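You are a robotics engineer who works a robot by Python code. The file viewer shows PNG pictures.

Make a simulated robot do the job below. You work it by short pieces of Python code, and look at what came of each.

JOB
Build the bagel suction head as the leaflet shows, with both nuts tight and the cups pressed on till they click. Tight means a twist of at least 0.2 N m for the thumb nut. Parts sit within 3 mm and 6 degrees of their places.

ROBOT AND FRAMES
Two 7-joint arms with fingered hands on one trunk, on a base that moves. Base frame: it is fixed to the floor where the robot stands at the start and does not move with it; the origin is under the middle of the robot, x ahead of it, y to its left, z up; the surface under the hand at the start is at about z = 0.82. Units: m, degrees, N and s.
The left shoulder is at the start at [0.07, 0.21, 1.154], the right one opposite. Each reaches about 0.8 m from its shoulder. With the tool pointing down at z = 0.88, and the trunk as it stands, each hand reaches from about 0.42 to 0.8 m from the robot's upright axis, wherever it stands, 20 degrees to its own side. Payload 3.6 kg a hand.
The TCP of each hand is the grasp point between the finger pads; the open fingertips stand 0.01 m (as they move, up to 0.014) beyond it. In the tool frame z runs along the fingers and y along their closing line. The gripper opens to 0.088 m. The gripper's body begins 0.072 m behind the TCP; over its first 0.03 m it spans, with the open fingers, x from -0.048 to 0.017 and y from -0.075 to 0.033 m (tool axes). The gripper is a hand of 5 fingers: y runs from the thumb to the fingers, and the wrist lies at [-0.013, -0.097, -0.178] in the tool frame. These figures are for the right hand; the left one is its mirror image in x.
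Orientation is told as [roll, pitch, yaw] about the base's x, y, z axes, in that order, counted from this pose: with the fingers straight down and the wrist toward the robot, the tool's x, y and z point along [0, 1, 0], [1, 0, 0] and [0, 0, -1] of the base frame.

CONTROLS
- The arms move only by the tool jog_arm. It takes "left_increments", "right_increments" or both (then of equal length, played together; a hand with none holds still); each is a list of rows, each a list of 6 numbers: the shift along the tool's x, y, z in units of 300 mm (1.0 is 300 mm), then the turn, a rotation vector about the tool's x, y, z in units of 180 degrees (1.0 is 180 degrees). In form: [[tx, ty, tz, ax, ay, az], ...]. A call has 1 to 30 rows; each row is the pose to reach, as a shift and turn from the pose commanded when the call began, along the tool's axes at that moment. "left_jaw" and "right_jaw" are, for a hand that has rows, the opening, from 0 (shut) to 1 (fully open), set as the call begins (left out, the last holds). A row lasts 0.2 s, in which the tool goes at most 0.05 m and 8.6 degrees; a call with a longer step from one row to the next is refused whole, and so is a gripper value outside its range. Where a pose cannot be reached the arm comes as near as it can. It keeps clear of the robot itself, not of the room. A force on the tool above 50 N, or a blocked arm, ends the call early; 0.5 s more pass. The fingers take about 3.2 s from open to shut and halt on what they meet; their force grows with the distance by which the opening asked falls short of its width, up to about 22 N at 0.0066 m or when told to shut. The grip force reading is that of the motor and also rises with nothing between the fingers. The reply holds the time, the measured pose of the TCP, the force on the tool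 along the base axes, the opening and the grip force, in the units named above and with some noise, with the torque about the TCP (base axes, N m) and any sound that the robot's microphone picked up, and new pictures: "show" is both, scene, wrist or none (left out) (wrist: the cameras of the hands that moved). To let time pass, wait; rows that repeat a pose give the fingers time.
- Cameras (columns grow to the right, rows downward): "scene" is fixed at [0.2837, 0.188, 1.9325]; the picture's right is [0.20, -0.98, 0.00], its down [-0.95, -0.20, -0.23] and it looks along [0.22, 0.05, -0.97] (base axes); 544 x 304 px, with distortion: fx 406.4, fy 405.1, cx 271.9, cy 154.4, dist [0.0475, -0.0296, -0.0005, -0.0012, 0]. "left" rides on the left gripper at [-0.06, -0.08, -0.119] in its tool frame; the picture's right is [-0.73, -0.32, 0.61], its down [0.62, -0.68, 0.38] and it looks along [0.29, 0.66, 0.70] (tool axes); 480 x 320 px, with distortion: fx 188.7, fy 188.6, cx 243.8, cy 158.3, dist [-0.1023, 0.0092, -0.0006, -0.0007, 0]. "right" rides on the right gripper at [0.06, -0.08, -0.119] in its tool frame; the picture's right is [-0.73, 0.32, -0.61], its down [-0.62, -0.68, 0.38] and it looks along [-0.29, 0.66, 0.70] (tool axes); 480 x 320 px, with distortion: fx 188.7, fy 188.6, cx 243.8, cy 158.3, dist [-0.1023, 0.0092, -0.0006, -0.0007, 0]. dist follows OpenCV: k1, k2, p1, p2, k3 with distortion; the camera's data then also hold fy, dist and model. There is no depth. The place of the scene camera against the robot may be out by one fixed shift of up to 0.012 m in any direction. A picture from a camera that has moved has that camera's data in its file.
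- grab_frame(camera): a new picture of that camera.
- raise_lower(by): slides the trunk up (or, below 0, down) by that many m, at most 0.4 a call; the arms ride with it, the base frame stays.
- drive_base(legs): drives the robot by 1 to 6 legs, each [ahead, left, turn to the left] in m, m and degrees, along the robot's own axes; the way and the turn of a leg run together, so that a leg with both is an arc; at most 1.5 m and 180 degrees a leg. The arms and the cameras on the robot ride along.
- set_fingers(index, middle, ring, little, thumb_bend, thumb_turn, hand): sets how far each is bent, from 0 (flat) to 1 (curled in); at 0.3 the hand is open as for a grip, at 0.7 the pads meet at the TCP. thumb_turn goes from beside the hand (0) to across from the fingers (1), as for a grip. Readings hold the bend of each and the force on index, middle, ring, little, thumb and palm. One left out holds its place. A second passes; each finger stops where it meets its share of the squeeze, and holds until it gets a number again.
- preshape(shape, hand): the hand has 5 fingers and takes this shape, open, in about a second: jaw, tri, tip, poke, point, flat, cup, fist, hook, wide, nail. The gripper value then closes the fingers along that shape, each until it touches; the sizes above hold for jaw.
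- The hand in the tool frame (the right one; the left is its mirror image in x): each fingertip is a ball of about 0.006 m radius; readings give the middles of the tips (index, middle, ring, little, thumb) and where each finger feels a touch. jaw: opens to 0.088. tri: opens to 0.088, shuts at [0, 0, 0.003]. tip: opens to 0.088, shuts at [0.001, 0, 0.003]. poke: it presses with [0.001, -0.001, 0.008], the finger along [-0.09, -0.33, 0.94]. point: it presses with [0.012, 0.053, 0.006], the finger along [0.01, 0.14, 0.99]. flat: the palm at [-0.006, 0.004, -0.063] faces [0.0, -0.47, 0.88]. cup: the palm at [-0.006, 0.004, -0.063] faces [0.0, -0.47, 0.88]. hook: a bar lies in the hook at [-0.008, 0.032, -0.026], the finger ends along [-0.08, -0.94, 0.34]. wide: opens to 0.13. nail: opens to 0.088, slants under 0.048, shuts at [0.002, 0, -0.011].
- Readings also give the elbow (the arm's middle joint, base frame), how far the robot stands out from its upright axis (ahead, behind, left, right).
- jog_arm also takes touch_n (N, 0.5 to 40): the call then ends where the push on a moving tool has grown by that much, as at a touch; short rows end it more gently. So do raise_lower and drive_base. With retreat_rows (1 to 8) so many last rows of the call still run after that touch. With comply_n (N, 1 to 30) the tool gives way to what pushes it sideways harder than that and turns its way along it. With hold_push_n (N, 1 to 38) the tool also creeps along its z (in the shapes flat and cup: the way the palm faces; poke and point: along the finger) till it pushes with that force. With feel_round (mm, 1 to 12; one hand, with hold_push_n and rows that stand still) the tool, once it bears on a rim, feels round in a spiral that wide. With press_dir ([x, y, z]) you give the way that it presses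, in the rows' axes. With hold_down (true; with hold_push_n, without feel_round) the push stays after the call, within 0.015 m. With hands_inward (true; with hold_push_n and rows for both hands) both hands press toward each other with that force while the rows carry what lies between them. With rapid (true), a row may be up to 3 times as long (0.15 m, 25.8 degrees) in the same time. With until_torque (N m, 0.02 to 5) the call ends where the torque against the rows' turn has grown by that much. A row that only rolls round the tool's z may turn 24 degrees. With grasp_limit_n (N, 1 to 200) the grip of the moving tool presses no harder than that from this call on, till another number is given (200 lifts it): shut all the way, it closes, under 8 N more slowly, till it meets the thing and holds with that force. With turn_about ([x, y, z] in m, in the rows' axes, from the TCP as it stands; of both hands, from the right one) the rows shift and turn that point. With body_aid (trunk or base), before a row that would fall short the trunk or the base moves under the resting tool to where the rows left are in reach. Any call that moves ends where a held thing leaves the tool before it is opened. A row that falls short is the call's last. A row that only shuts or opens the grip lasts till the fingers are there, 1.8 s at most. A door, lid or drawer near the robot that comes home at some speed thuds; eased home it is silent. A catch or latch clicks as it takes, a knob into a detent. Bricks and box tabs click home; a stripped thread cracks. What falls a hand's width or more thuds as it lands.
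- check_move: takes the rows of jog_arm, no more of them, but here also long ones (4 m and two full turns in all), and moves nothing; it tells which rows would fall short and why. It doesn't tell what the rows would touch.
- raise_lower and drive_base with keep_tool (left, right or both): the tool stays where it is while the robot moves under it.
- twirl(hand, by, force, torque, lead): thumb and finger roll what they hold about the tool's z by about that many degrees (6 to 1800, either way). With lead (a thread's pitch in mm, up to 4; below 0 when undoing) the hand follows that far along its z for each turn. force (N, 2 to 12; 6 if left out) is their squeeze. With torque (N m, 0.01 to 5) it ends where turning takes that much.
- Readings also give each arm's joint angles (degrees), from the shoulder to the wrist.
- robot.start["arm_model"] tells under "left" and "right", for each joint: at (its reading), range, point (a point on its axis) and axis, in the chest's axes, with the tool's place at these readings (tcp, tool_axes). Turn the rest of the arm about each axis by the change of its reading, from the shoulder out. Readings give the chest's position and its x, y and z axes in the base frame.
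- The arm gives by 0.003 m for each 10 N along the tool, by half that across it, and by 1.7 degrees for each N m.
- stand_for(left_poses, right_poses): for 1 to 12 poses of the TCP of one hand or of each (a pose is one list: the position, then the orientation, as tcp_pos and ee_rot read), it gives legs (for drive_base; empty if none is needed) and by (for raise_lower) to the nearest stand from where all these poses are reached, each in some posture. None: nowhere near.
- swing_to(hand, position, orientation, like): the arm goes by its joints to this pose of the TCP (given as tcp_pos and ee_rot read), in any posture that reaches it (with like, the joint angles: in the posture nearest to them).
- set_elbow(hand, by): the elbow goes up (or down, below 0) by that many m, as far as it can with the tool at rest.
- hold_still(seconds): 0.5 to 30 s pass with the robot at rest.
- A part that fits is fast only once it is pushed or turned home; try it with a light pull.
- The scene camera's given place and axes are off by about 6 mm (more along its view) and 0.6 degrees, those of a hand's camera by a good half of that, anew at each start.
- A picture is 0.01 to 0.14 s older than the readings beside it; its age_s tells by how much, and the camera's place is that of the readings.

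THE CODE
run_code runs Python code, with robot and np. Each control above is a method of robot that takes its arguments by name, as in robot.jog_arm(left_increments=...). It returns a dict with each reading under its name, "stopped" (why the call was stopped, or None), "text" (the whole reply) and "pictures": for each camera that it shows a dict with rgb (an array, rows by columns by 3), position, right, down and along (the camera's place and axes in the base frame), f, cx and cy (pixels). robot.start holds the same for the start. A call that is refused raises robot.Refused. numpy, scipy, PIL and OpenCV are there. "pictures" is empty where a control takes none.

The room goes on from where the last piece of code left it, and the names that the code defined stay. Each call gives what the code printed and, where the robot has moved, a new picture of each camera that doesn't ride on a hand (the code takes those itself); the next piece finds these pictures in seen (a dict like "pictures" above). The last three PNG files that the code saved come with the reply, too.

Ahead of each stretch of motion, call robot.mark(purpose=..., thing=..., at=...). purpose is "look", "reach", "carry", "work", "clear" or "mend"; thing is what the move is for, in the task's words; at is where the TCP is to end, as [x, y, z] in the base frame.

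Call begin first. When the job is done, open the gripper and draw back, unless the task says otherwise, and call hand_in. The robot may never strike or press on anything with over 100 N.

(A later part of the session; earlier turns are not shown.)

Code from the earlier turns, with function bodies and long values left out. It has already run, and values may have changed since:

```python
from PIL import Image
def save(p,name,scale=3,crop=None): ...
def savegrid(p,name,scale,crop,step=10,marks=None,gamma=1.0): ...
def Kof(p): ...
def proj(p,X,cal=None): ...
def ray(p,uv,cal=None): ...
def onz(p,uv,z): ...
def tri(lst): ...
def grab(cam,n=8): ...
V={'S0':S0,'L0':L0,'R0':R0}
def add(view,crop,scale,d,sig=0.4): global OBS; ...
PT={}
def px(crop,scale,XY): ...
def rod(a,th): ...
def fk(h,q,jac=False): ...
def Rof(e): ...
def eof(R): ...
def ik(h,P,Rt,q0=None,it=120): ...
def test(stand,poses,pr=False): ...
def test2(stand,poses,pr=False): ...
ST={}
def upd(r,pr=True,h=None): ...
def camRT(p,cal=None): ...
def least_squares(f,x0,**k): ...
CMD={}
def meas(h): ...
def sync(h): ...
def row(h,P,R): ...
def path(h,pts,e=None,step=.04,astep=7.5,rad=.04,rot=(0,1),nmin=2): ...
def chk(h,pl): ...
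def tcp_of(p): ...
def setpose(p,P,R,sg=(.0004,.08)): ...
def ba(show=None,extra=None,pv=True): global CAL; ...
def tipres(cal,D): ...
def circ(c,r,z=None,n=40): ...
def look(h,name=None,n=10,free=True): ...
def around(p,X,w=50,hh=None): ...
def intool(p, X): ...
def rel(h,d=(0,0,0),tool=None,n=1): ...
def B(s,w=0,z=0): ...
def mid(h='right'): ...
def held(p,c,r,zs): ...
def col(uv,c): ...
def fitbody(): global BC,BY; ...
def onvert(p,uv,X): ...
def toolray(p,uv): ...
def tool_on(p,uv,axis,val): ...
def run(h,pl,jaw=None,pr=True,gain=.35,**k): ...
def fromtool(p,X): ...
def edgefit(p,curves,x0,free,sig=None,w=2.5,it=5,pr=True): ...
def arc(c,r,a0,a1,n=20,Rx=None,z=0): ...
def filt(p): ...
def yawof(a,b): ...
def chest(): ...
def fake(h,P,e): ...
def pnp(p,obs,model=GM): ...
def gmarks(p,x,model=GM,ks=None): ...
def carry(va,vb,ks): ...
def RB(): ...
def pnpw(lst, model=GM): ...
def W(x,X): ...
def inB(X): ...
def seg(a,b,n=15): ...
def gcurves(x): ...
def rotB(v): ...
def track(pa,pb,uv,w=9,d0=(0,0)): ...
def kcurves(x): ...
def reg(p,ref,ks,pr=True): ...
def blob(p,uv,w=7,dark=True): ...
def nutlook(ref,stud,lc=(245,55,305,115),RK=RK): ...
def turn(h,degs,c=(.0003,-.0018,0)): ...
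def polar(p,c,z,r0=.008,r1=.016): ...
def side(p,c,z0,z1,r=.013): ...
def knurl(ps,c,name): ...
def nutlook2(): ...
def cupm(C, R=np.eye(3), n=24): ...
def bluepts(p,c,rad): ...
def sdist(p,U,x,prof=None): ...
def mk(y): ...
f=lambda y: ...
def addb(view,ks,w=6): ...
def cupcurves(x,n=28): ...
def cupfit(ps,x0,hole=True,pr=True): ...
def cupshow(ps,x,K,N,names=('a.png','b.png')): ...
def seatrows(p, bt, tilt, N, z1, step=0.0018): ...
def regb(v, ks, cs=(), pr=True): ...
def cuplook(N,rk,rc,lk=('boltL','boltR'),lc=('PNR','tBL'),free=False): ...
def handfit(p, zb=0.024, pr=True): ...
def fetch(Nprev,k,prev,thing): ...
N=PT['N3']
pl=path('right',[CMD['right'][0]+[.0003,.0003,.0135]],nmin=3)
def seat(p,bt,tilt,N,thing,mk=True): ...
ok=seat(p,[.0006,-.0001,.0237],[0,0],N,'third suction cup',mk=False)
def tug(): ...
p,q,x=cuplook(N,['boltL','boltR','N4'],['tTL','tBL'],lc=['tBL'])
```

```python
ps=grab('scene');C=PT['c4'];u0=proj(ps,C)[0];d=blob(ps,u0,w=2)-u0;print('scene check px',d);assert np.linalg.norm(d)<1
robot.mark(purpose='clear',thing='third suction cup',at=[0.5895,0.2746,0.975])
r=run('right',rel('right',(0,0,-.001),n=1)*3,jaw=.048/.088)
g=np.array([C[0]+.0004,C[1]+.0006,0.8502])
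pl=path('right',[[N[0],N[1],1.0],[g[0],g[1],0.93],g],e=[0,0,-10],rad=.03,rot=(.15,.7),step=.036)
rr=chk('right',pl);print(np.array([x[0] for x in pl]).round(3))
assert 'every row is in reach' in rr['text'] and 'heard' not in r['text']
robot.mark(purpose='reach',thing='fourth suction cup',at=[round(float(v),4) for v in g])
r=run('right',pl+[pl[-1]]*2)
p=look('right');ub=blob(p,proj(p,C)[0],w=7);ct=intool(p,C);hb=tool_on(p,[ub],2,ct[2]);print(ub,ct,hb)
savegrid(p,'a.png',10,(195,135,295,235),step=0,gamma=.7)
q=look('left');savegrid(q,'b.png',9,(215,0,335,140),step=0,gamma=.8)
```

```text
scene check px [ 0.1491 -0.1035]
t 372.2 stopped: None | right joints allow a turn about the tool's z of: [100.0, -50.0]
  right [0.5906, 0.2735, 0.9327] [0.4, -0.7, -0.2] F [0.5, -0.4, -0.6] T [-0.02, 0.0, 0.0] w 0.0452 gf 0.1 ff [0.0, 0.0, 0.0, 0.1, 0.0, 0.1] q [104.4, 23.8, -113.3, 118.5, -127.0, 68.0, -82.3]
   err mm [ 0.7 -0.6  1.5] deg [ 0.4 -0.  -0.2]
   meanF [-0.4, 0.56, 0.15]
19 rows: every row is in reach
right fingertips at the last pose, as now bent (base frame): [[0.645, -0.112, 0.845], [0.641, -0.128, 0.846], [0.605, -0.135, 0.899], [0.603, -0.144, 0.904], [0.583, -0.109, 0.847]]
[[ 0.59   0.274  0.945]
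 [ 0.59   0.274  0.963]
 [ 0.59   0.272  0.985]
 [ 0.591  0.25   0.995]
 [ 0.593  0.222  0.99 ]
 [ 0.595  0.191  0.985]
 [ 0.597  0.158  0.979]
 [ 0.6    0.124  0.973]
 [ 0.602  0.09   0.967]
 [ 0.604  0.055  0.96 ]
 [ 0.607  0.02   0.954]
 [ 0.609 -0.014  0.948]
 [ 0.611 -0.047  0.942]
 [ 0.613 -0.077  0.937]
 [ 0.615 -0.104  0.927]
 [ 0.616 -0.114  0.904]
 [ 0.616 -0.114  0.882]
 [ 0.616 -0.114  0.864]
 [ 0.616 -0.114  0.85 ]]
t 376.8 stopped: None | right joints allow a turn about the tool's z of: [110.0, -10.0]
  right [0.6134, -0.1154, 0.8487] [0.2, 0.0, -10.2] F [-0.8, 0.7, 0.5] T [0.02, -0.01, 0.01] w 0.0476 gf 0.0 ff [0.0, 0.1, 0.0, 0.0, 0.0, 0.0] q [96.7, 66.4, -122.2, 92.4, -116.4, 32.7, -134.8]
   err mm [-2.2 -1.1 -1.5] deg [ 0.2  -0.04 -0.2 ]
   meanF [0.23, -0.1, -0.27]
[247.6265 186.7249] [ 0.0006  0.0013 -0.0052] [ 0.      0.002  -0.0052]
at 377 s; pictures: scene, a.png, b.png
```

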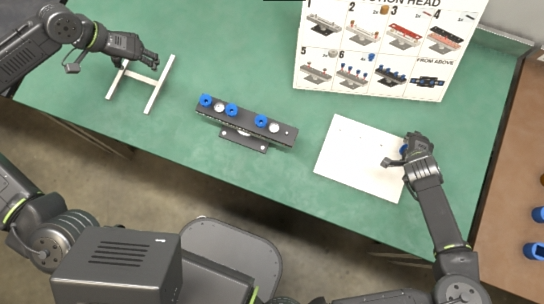

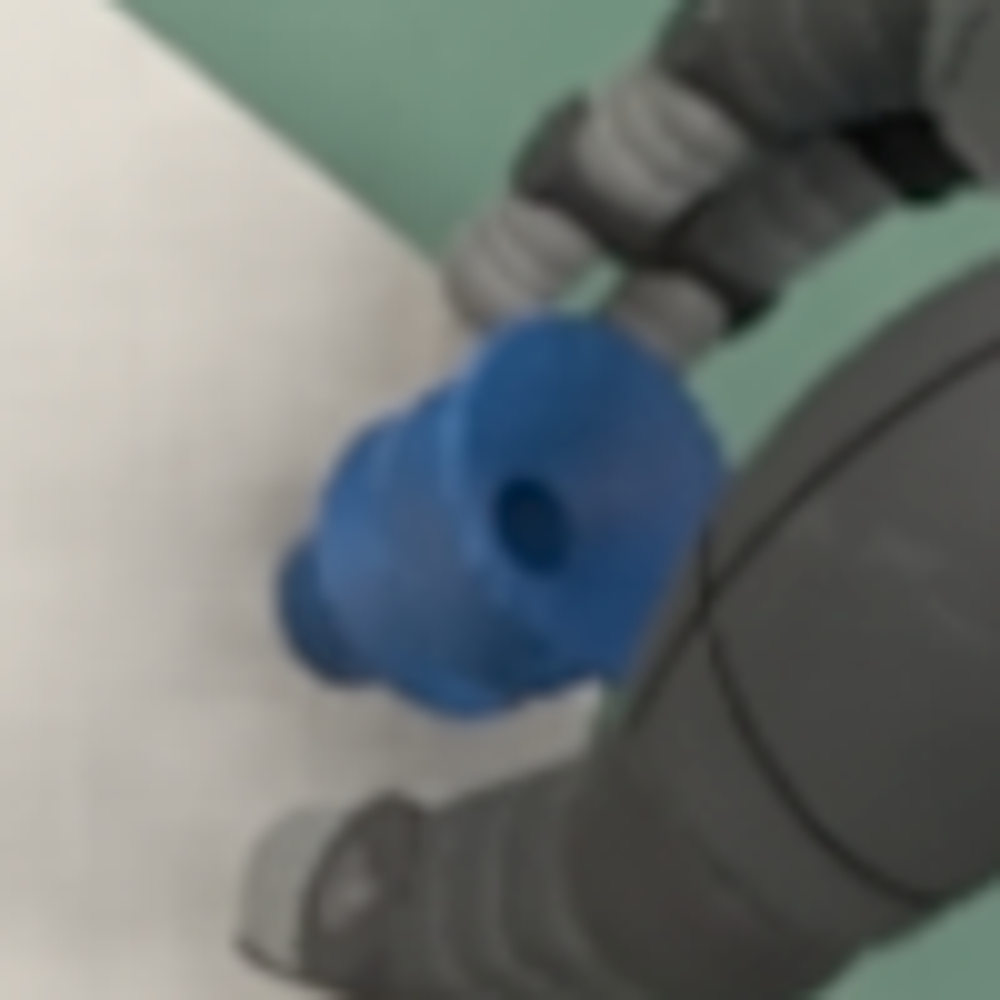

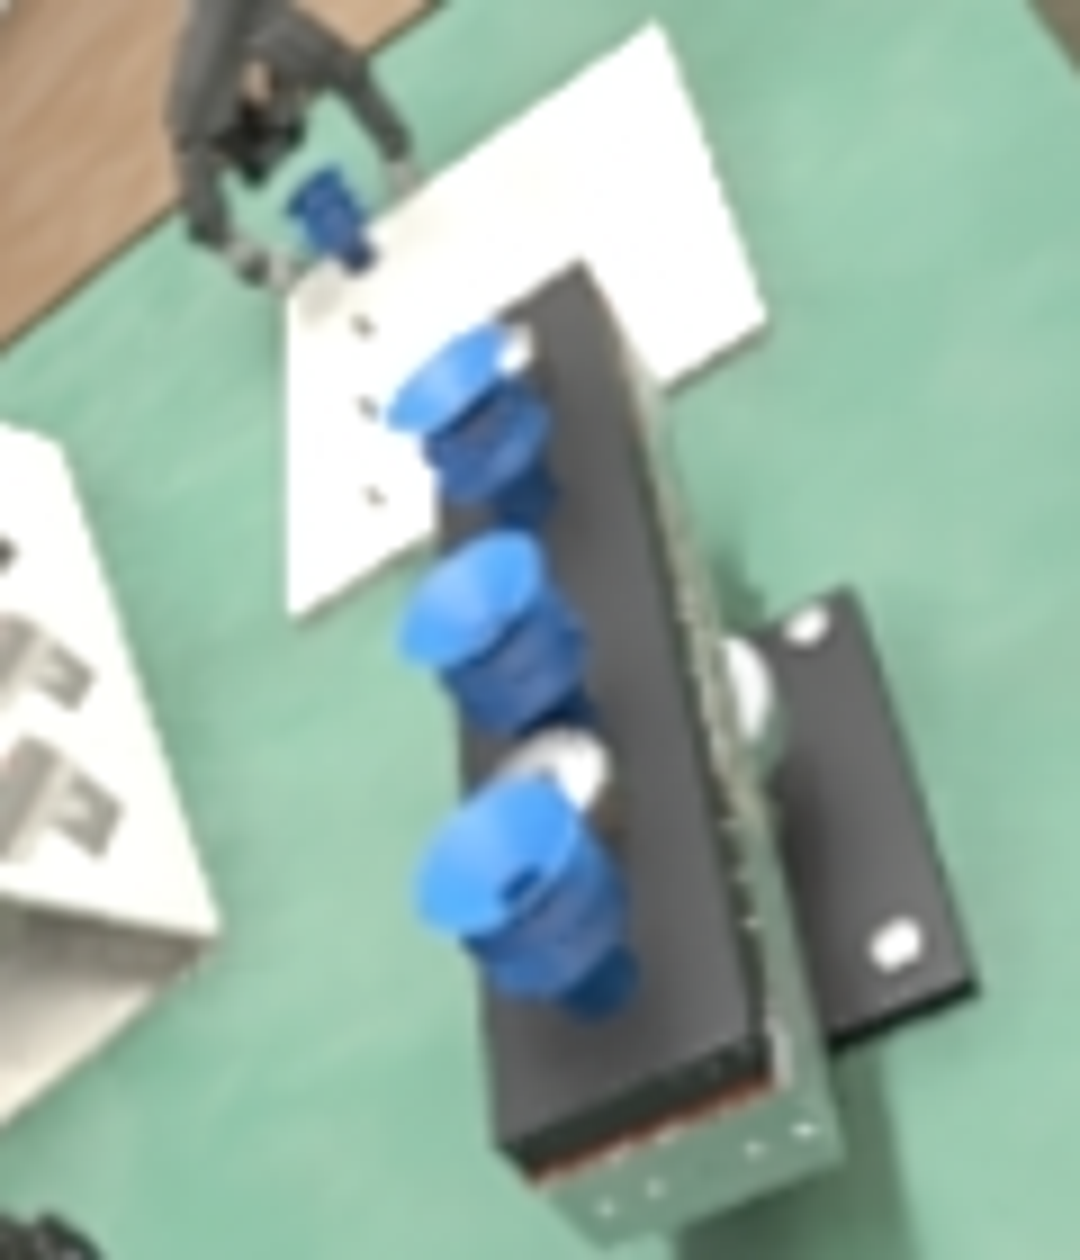

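```python
r=run('right',rel('right',tool=(.0003,.0008,-.0002),n=1)*5,jaw=.010/.088,grasp_limit_n=12)
p=look('right',free=False);y=handfit(p,.0242)
assert np.linalg.norm(y[2:]-y[:2])<.002 and min(np.array(r['right_finger forces'])[[0,1,4]])>3
N=PT['N4'];print(N);E=[0,-.7,-10];bt=np.array([-.0003,.0006,.0237])
hov=N+[-.0012,-.0004,.0055]-Rof(E)@bt
P0=CMD['right'][0]
pl=path('right',[[P0[0],P0[1],0.93],[hov[0],hov[1],0.984],hov],e=E,rad=.045,rot=(.2,.9))
rr=chk('right',pl);assert 'every row is in reach' in rr['text']
robot.mark(purpose='carry',thing='fourth suction cup',at=[round(float(hov[0]),4),round(float(hov[1]),4),0.934])
r=run('right',pl+[pl[-1]]*2,jaw=0,grasp_limit_n=200)
p,q,x=cuplook(N,['boltL','boltR'],['PNR','tTL','tBL'],lc=['tBL'],free=True);V['R32']=p
y=handfit(p)
savegrid(p,'c.png',4,(60,0,360,320),step=0,marks=np.vstack([proj(p,c) for k in('N1','N2','N3') for c in cupcurves(np.r_[PT[k]-[0,0,.0125],0,0])[1:2]]+[proj(p,np.array([PT[k] for k in('PNR','tTL','tBL','boltL','boltR','sRt')]))]),gamma=.7)
```

```text
t 379.6 stopped: None | right joints allow a turn about the tool's z of: [110.0, -10.0]
  right [0.6149, -0.1153, 0.849] [0.2, 0.0, -10.3] F [-0.4, -0.6, -0.5] T [0.02, -0.01, 0.04] w 0.0221 gf 9.0 ff [4.5, 3.6, 0.0, 0.1, 7.8, 0.0] q [96.8, 66.3, -122.1, 92.5, -116.5, 32.9, -134.7]
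   err mm [-0.8 -0.8 -0.9] deg [ 0.2  -0.04 -0.3 ]
   touch [[0.0075, 0.0118, 0.0025], [-0.0062, 0.0121, 0.0034], None, None, [0.0014, -0.0136, 0.0016]]
   meanF [0.08, -0.03, 0.09]
base [-0.4  0.5] hole [0.7 1.8] top leans (tool x,y) deg [2.2 2.7] 68
[0.5778 0.2054 0.9215]
14 rows: every row is in reach
right fingertips at the last pose, as now bent (base frame): [[0.593, 0.211, 0.949], [0.591, 0.195, 0.949], [0.567, 0.186, 1.006], [0.566, 0.176, 1.01], [0.559, 0.209, 0.949]]
t 383.8 stopped: None | right joints allow a turn about the tool's z of: [100.0, -50.0]
  right [0.5764, 0.2049, 0.9513] [0.2, -0.5, -10.2] F [-0.5, 0.2, 0.4] T [-0.02, 0.0, 0.01] w 0.0189 gf 14.7 ff [8.2, 7.3, 0.1, 0.1, 14.8, 0.0] q [111.5, 33.0, -117.8, 125.1, -123.9, 70.3, -77.7]
   err mm [ 0.6 -0.5  0.6] deg [ 0.23  0.16 -0.2 ]
   touch [[0.0069, 0.0121, 0.0041], [-0.0059, 0.0118, 0.0031], None, None, [-0.0001, -0.0147, 0.0014]]
   meanF [0.24, -0.02, -0.23]
regb 4 [ 0.0003  0.0008  0.0009  0.0009  0.0022 -0.0007] res [-0.   0.   0.  -0.   0.1 -0.3 -0.2  0.5]
regb 3 [ 0.      0.0001  0.0002 -0.0013  0.0003 -0.0005] res [-0.   0.1  0.1  0.  -0.1 -0.2]
cup base [0.5757 0.2081 0.9287] tilt deg [2.8 3.5] n [71, 43] [123, 53] med 0.23 hole px [246.68 187.42]
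base-N mm [-2.0589  2.676   7.2096] in tool [ 0.0021 -0.0012  0.0235] N in tool [-0.0002  0.0013  0.0307]
base [ 1.8 -0.8] hole [1.  1.2] top leans (tool x,y) deg [-1.6  3.9] 70
at 384 s; pictures: scene, a.png, b.png, c.png
```

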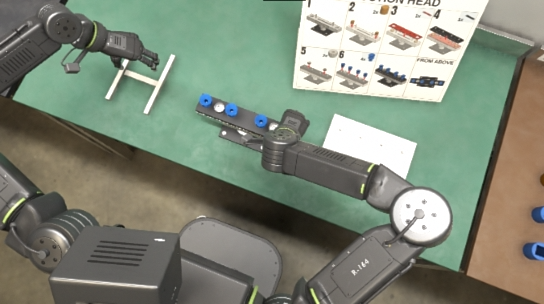

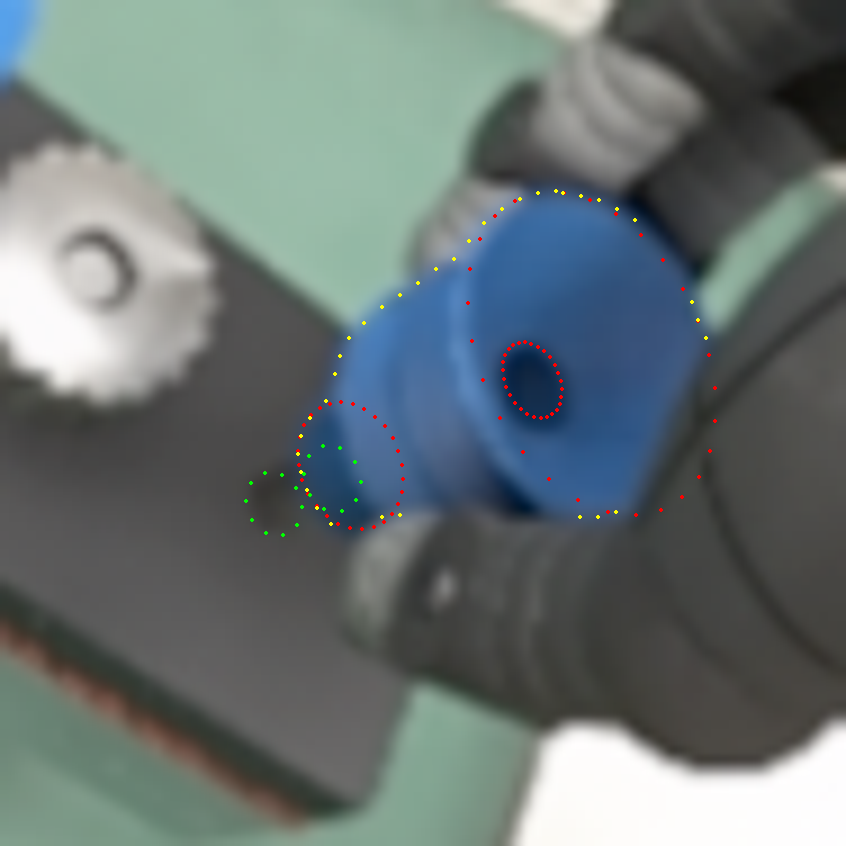

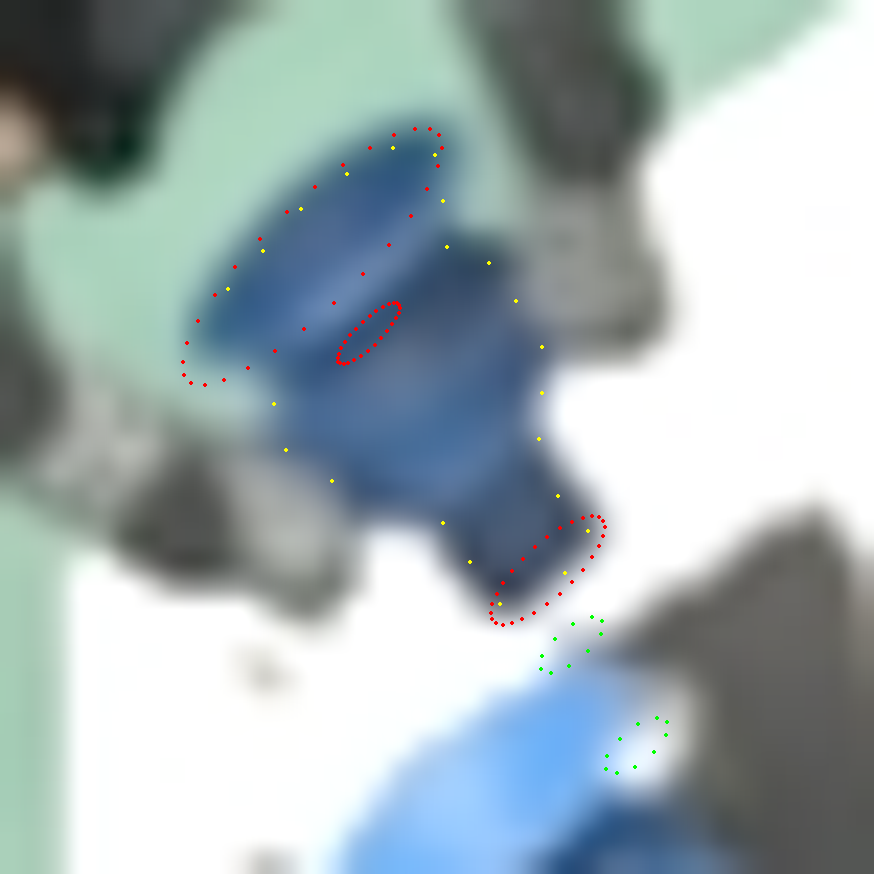

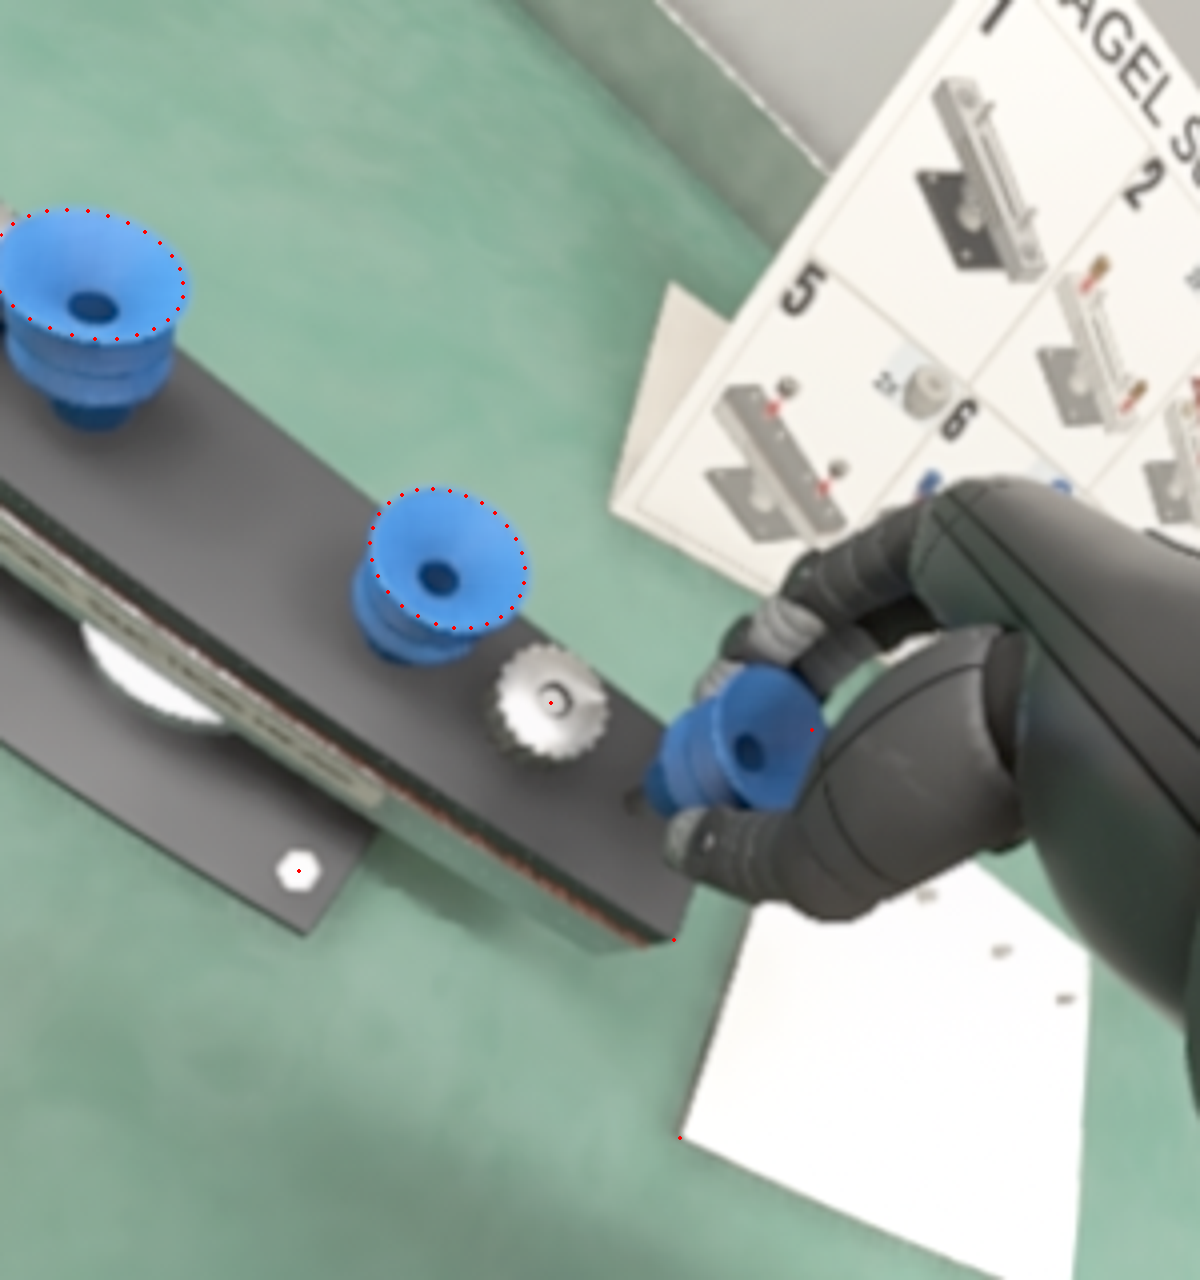

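```python
ok=seat(p,[.0003,.0002,.024],[0,.7],N,'fourth suction cup');print(ok)
if ok: print(tug())
p,q,x=cuplook(N,['boltL','boltR'],['PNR','tBL'],lc=['tBL'])
```

```text
t 385.8 stopped: None | right joints allow a turn about the tool's z of: [110.0, -50.0]
  right [0.5753, 0.205, 0.9352] [0.3, -1.1, -10.2] F [1.2, -0.4, -0.3] T [-0.02, -0.03, 0.01] w 0.0193 gf 15.8 ff [8.3, 7.3, 0.1, 0.1, 14.4, 0.0] q [109.2, 32.8, -119.0, 125.1, -127.9, 70.0, -75.6]
   err mm [-1.4  0.4  1. ] deg [ 0.23  0.25 -0.19]
   touch [[0.0067, 0.0117, 0.003], [-0.0062, 0.0103, 0.0037], None, None, [0.0005, -0.0139, 0.0026]]
t 387.3 stopped: None | right joints allow a turn about the tool's z of: [110.0, -50.0] ; heard: snap
  right [0.5759, 0.2053, 0.9303] [0.3, -1.1, -10.2] F [-0.9, -1.7, 7.5] T [0.01, 0.06, -0.02] w 0.0194 gf 22.4 ff [11.4, 9.8, 0.1, 0.0, 20.5, 0.0] q [108.4, 32.5, -119.2, 124.7, -128.8, 69.8, -75.3]
   err mm [-0.7  1.   1. ] deg [ 0.23  0.25 -0.19]
   touch [[0.0059, 0.0123, 0.0026], [-0.0065, 0.0121, 0.0027], None, None, [0.0004, -0.014, 0.0012]]
True
t 389.1 stopped: None | right joints allow a turn about the tool's z of: [110.0, -50.0]
  right [0.5775, 0.2059, 0.9317] [0.3, -1.0, -10.2] F [-0.7, -2.1, 1.0] T [-0.01, 0.03, -0.03] w 0.0189 gf 22.5 ff [10.0, 8.3, 0.0, 0.1, 18.1, 0.1] q [108.6, 32.6, -119.1, 124.8, -128.5, 70.0, -75.4]
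   err mm [0.9 1.6 0.5] deg [ 0.24  0.35 -0.19]
   touch [[0.0067, 0.0118, 0.0032], [-0.0055, 0.0125, 0.0035], None, None, [0.0003, -0.0139, 0.0016]]
   meanF [-0.62, -1.91, 0.55]
up 3.9 F 0.69
t 390.1 stopped: None | right joints allow a turn about the tool's z of: [110.0, -50.0]
  right [0.5776, 0.2056, 0.932] [0.3, -1.0, -10.2] F [-1.5, -2.3, -3.3] T [0.07, 0.02, -0.04] w 0.0184 gf 21.9 ff [11.4, 8.4, 0.0, 0.0, 19.2, 0.0] q [108.7, 32.7, -119.1, 124.9, -128.4, 70.0, -75.5]
   err mm [1.1 1.3 0.6] deg [ 0.24  0.35 -0.19]
   touch [[0.0072, 0.0126, 0.0036], [-0.0061, 0.0121, 0.0026], None, None, [0.0019, -0.0141, 0.002]]
   meanF [-0.48, -1.88, -3.0]
up 1.4 F -3.09
True
regb 4 [ 0.0003 -0.0004  0.     -0.0001  0.0017 -0.0007] res [ 0.   0.   0.1  0.1  0.1 -0.3 -0.2  0.2]
regb 3 [-0.0004 -0.      0.0003 -0.0016  0.0008 -0.0005] res [-0.  -0.   0.2  0.1 -0.1 -0.2]
cup base [0.5776 0.2072 0.909 ] tilt deg [3.2 2.9] n [69, 37] [124, 77] med 0.17 hole px [247.08 187.11]
base-N mm [ -0.2458   1.8377 -12.5213] in tool [ 0.0023 -0.001   0.0231] N in tool [ 0.0006 -0.0002  0.0106]
at 390 s; pictures: scene, a.png, b.png
```

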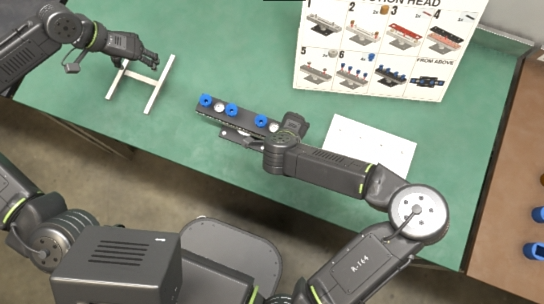

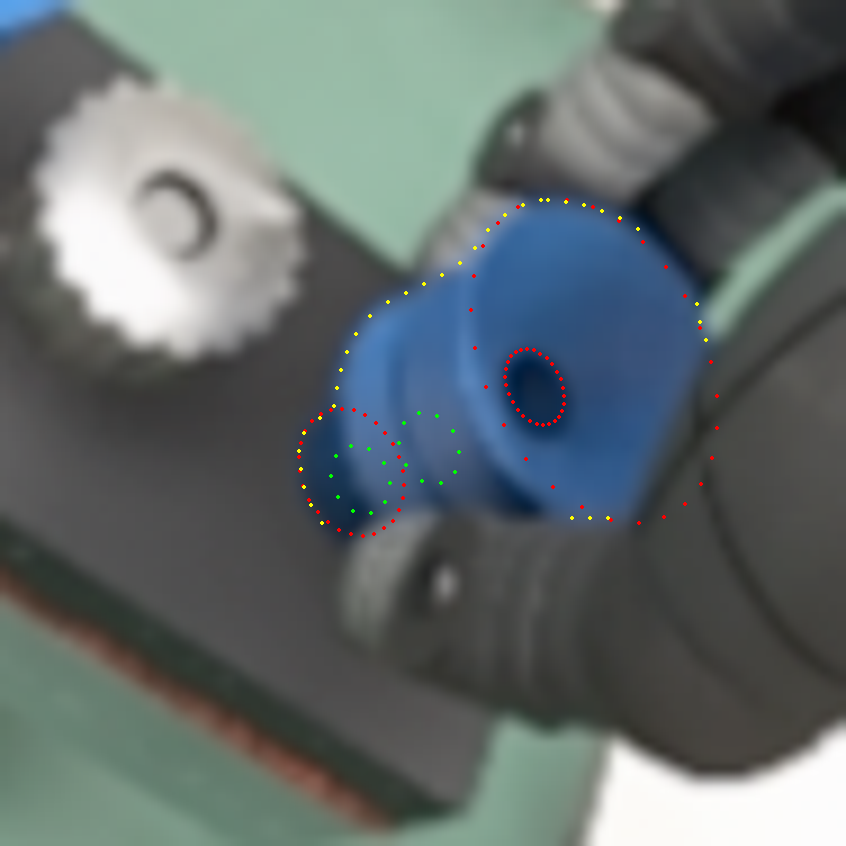

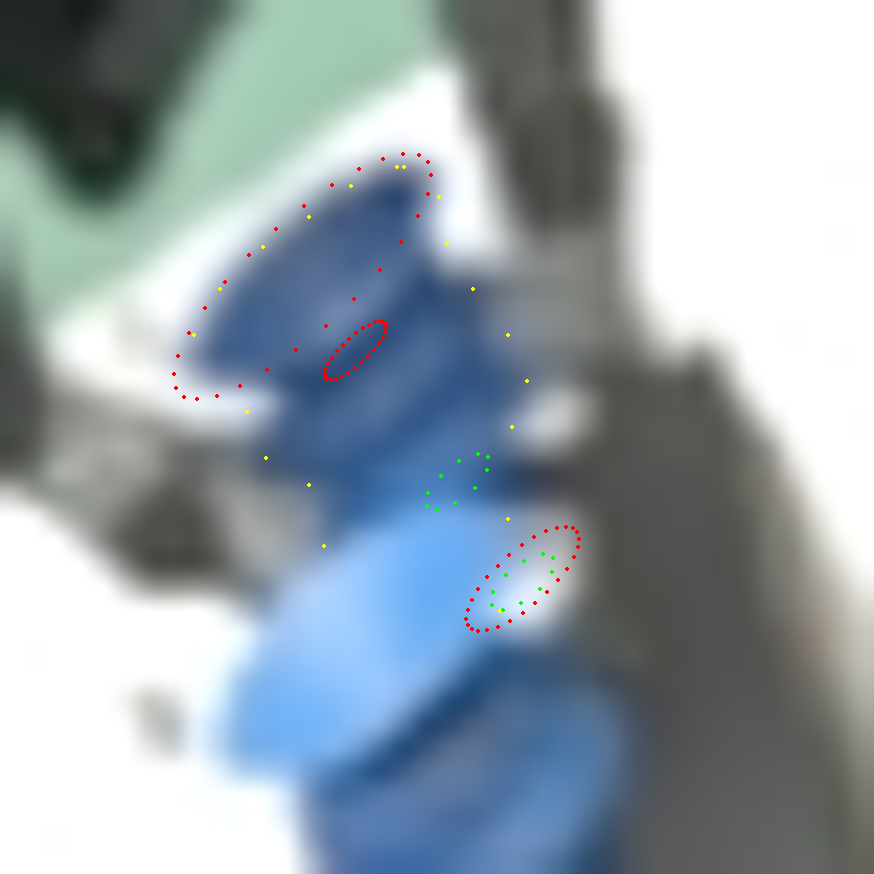

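```python
robot.mark(purpose='clear',thing='fourth suction cup',at=[0.55,0.08,1.03])
r=run('right',rel('right',(0,0,-.001),n=1)*3,jaw=.05/.088)
pl=path('right',[[N[0],N[1],1.01],[0.55,0.08,1.03]],e=[0,0,0],rad=.035,rot=(.35,1))
rr=chk('right',pl);assert 'every row is in reach' in rr['text'] and 'heard' not in r['text']
r=run('right',pl+[pl[-1]],jaw=1.0)
p=look('right');q=look('left');ps=grab('scene');regb(p,['boltL','boltR'],['PNR','PFR','PNL','tTL']);regb(q,['boltL','boltR'],['tBL'])
rims=lambda v:np.vstack([proj(v,c) for k in('N1','N2','N3','N4') for c in cupcurves(np.r_[PT[k]-[0,0,.0125],0,0],n=16)[1:2]])
savegrid(p,'a.png',3.5,(0,0,480,320),step=0,marks=rims(p),gamma=.8)
savegrid(q,'b.png',9,(215,0,335,140),step=0,marks=rims(q),gamma=.8)
im=np.vstack([V['S0']['rgb'],ps['rgb']]);Image.fromarray(im).resize((544*2+272,608*2+304),Image.BICUBIC).save('c.png')
```

```text
t 391.3 stopped: None | right joints allow a turn about the tool's z of: [110.0, -50.0]
  right [0.5775, 0.2048, 0.9312] [0.3, -1.1, -10.2] F [-0.5, 0.8, -0.5] T [0.0, 0.02, -0.03] w 0.0461 gf 0.1 ff [0.0, 0.0, 0.0, 0.0, 0.0, 0.0] q [108.6, 32.6, -119.1, 124.9, -128.5, 70.0, -75.4]
   err mm [ 0.8  0.2 -0.2] deg [ 0.23  0.25 -0.19]
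   meanF [-0.13, -0.47, -0.48]
7 rows: every row is in reach
right fingertips at the last pose, as now bent (base frame): [[0.58, 0.088, 1.026], [0.58, 0.072, 1.027], [0.545, 0.059, 1.08], [0.544, 0.049, 1.085], [0.518, 0.08, 1.027]]
t 393.3 stopped: None | right joints allow a turn about the tool's z of: [90.0, -30.0]
  right [0.5508, 0.0779, 1.032] [0.3, 0.1, -0.2] F [0.7, -0.7, -0.3] T [0.03, 0.01, 0.02] w 0.0818 gf 0.0 ff [0.0, 0.0, 0.0, 0.0, 0.0, 0.0] q [124.4, 63.7, -117.3, 128.9, -107.8, 62.8, -119.1]
   err mm [ 0.8 -2.1  2. ] deg [ 0.3  0.1 -0.2]
regb 4 [ 0.0002  0.001  -0.      0.      0.0003  0.    ] res [ 0.  -0.   0.   0.3 -0.  -0.4 -0.1  0. ]
regb 3 [-0.0001  0.0002  0.0003 -0.0018  0.0005 -0.0006] res [-0.   0.1  0.1 -0.  -0.1 -0.2]
at 394 s; pictures: scene, a.png, b.png, c.png
```

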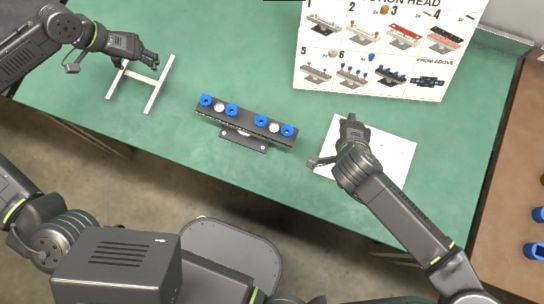

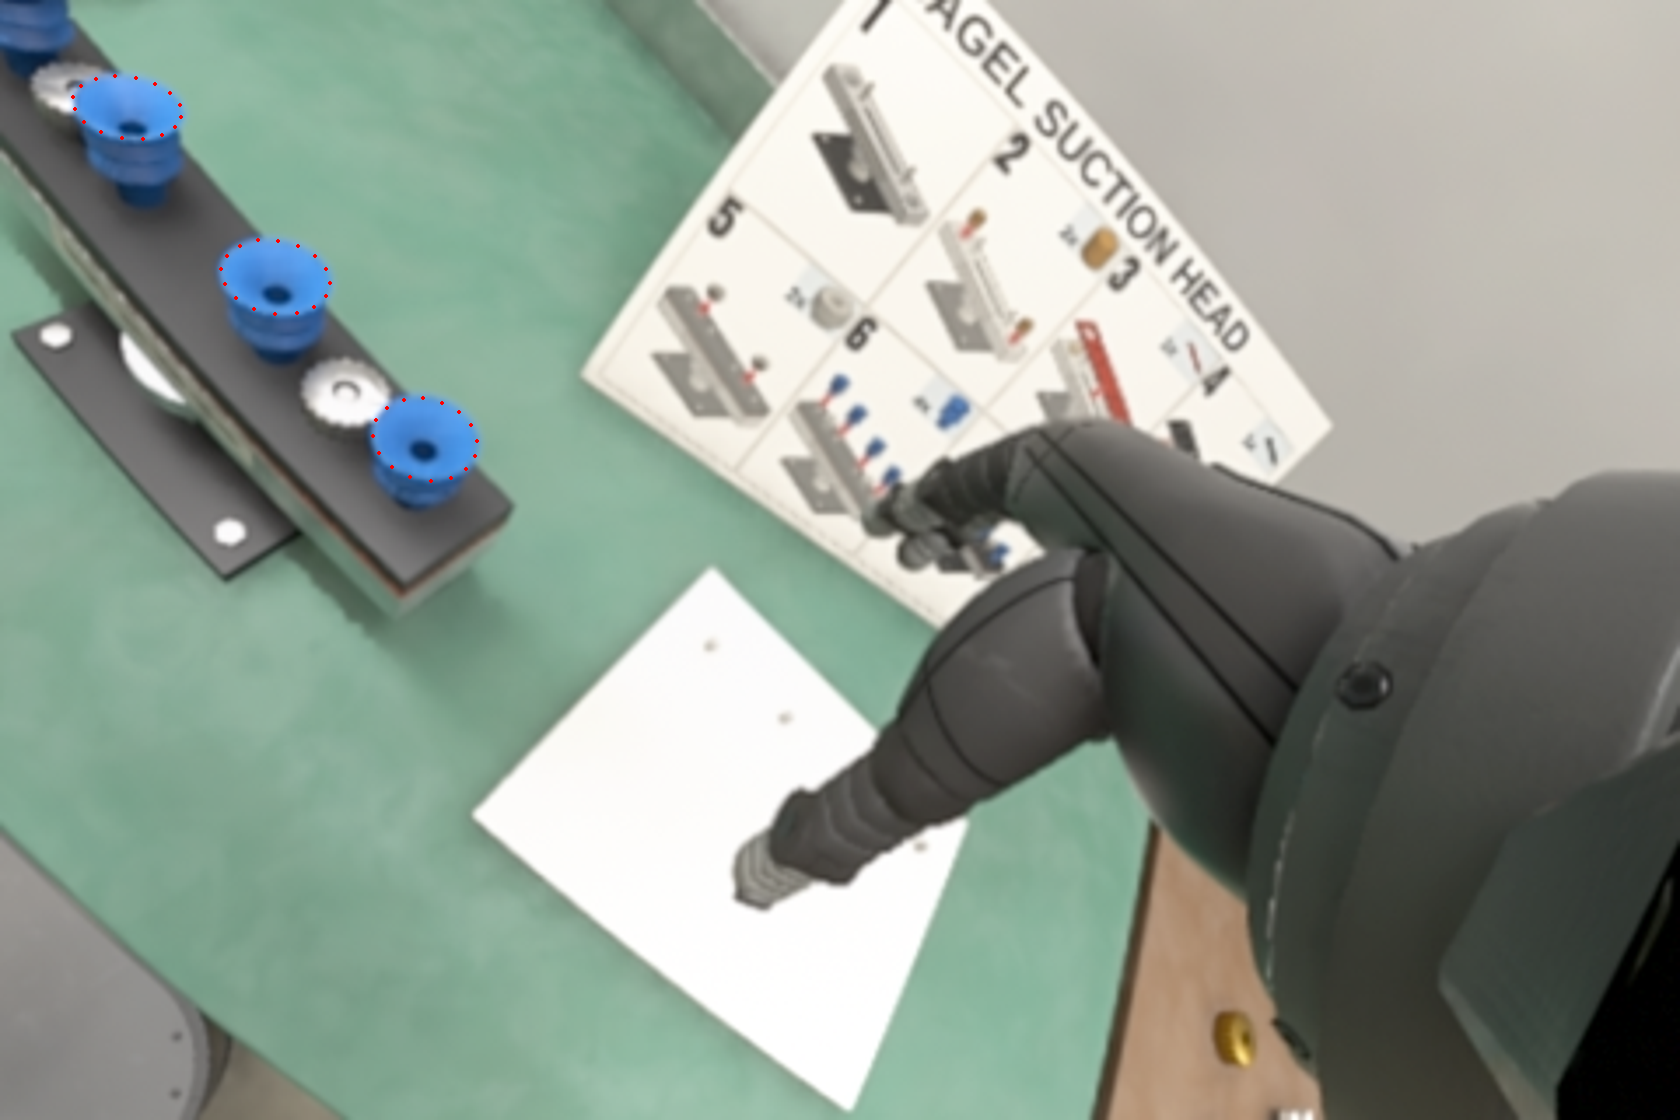

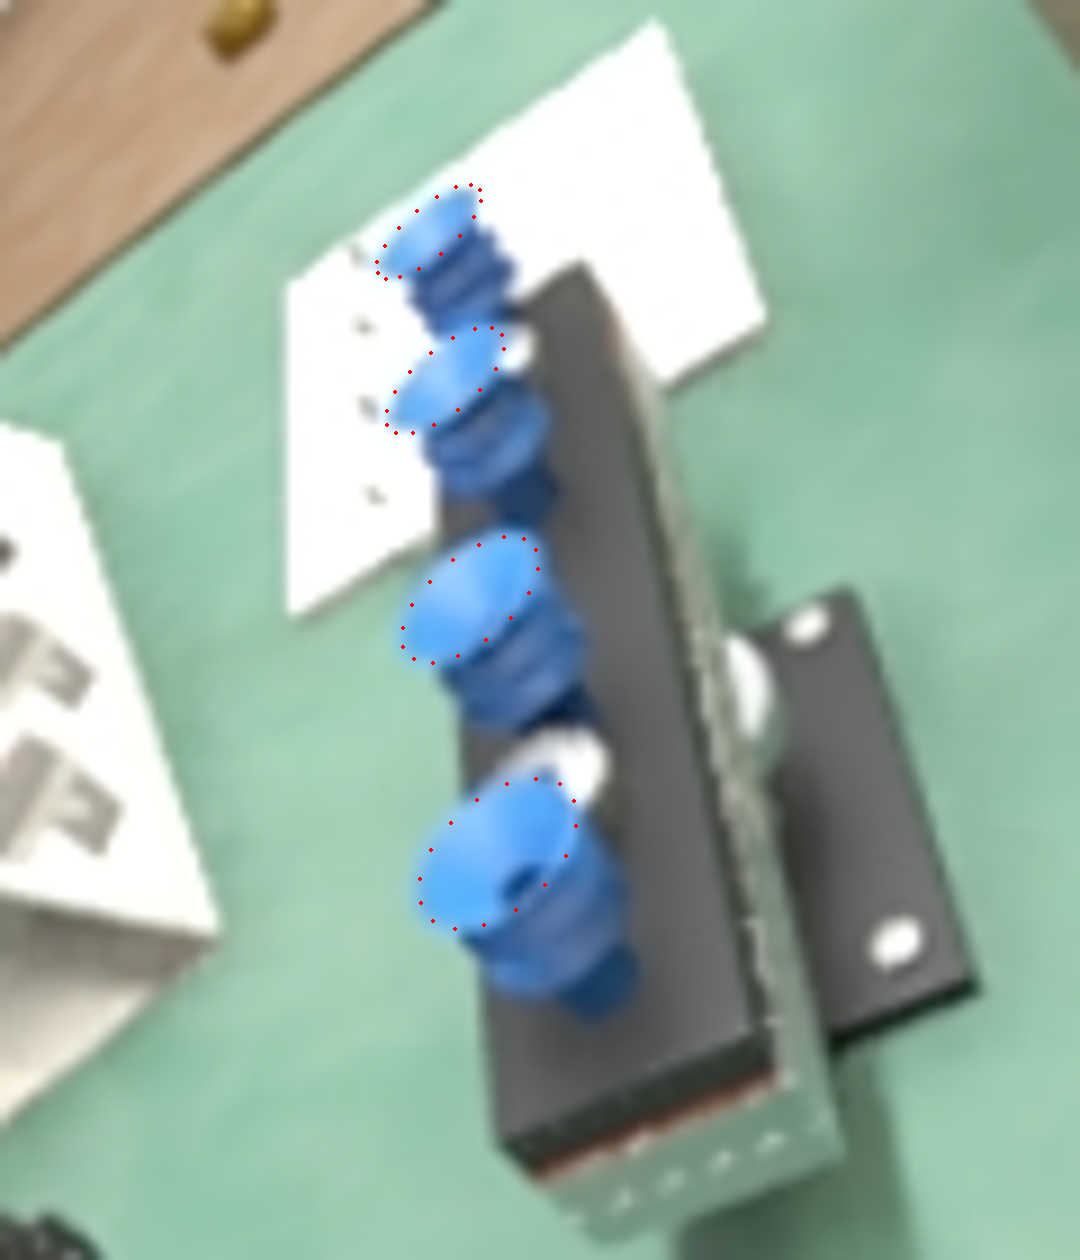

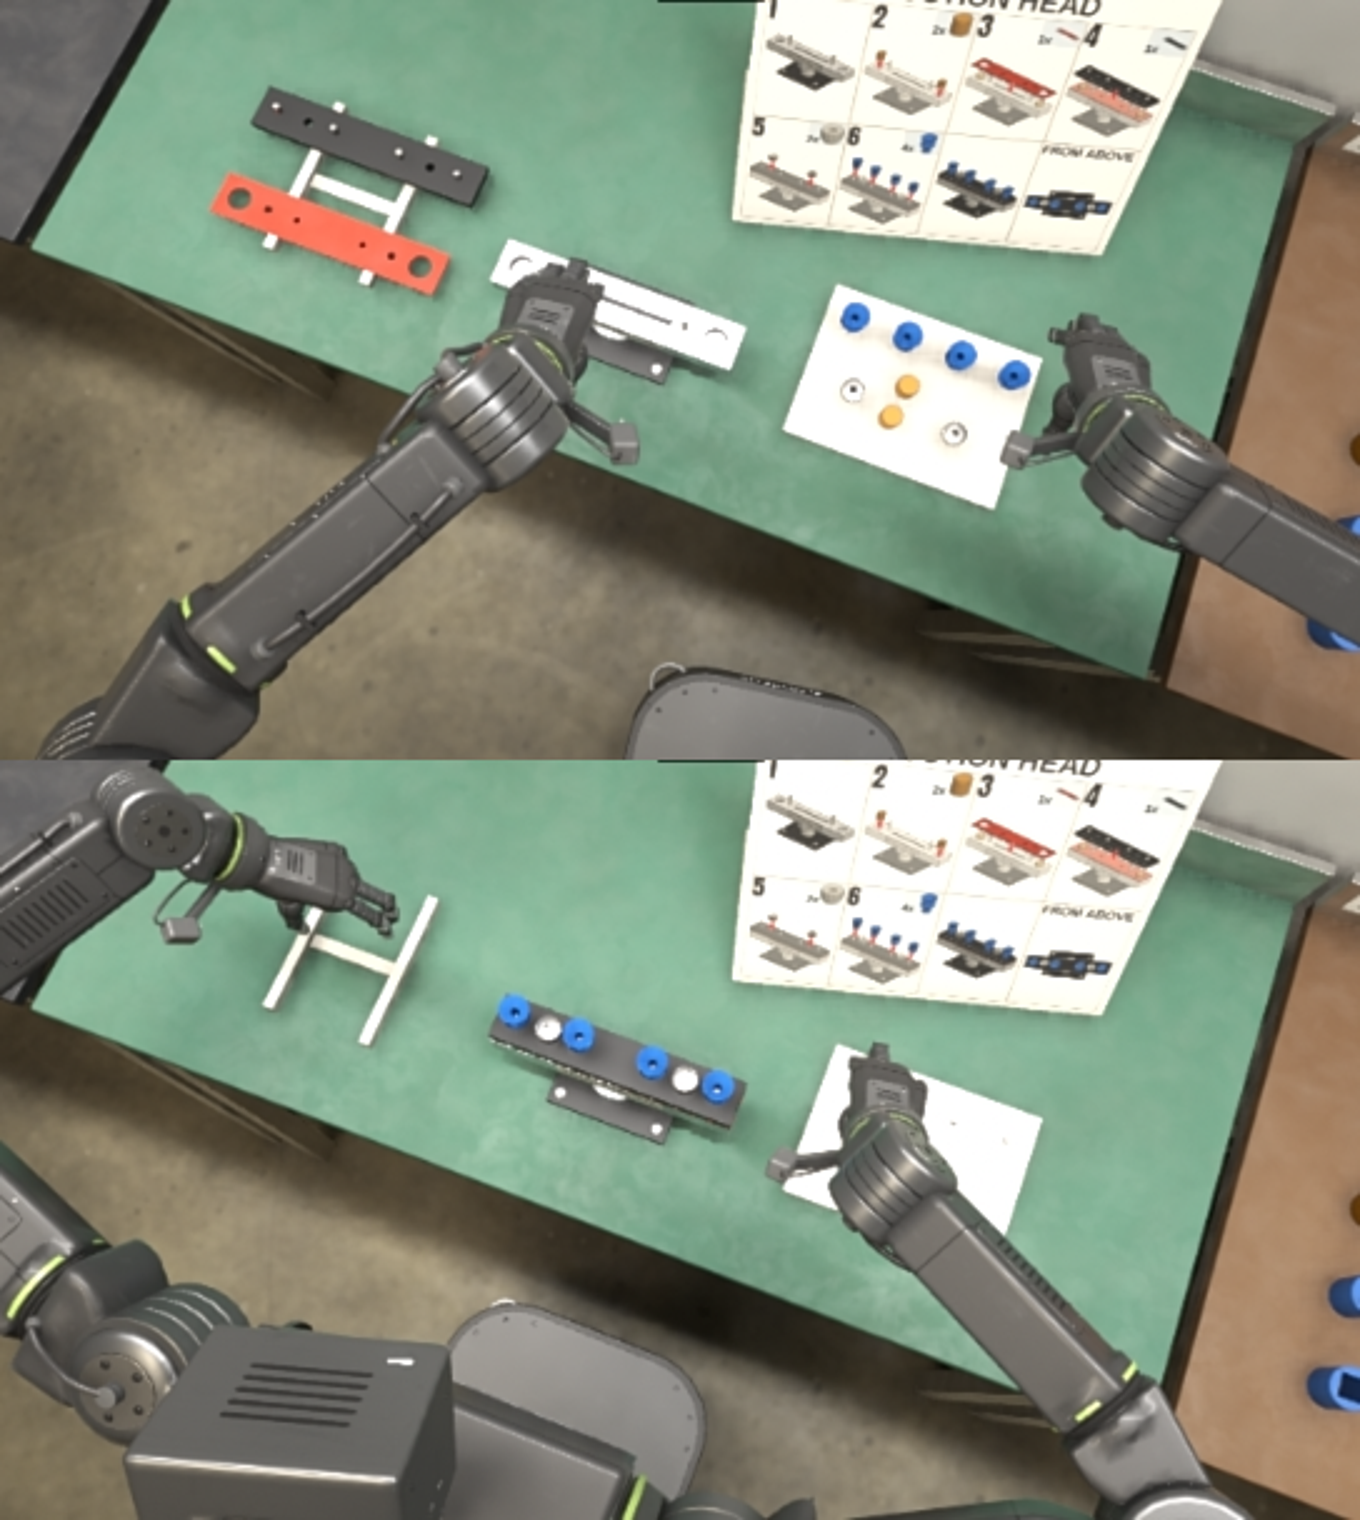

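Request:
hand_in()

```text
Handed in.
```

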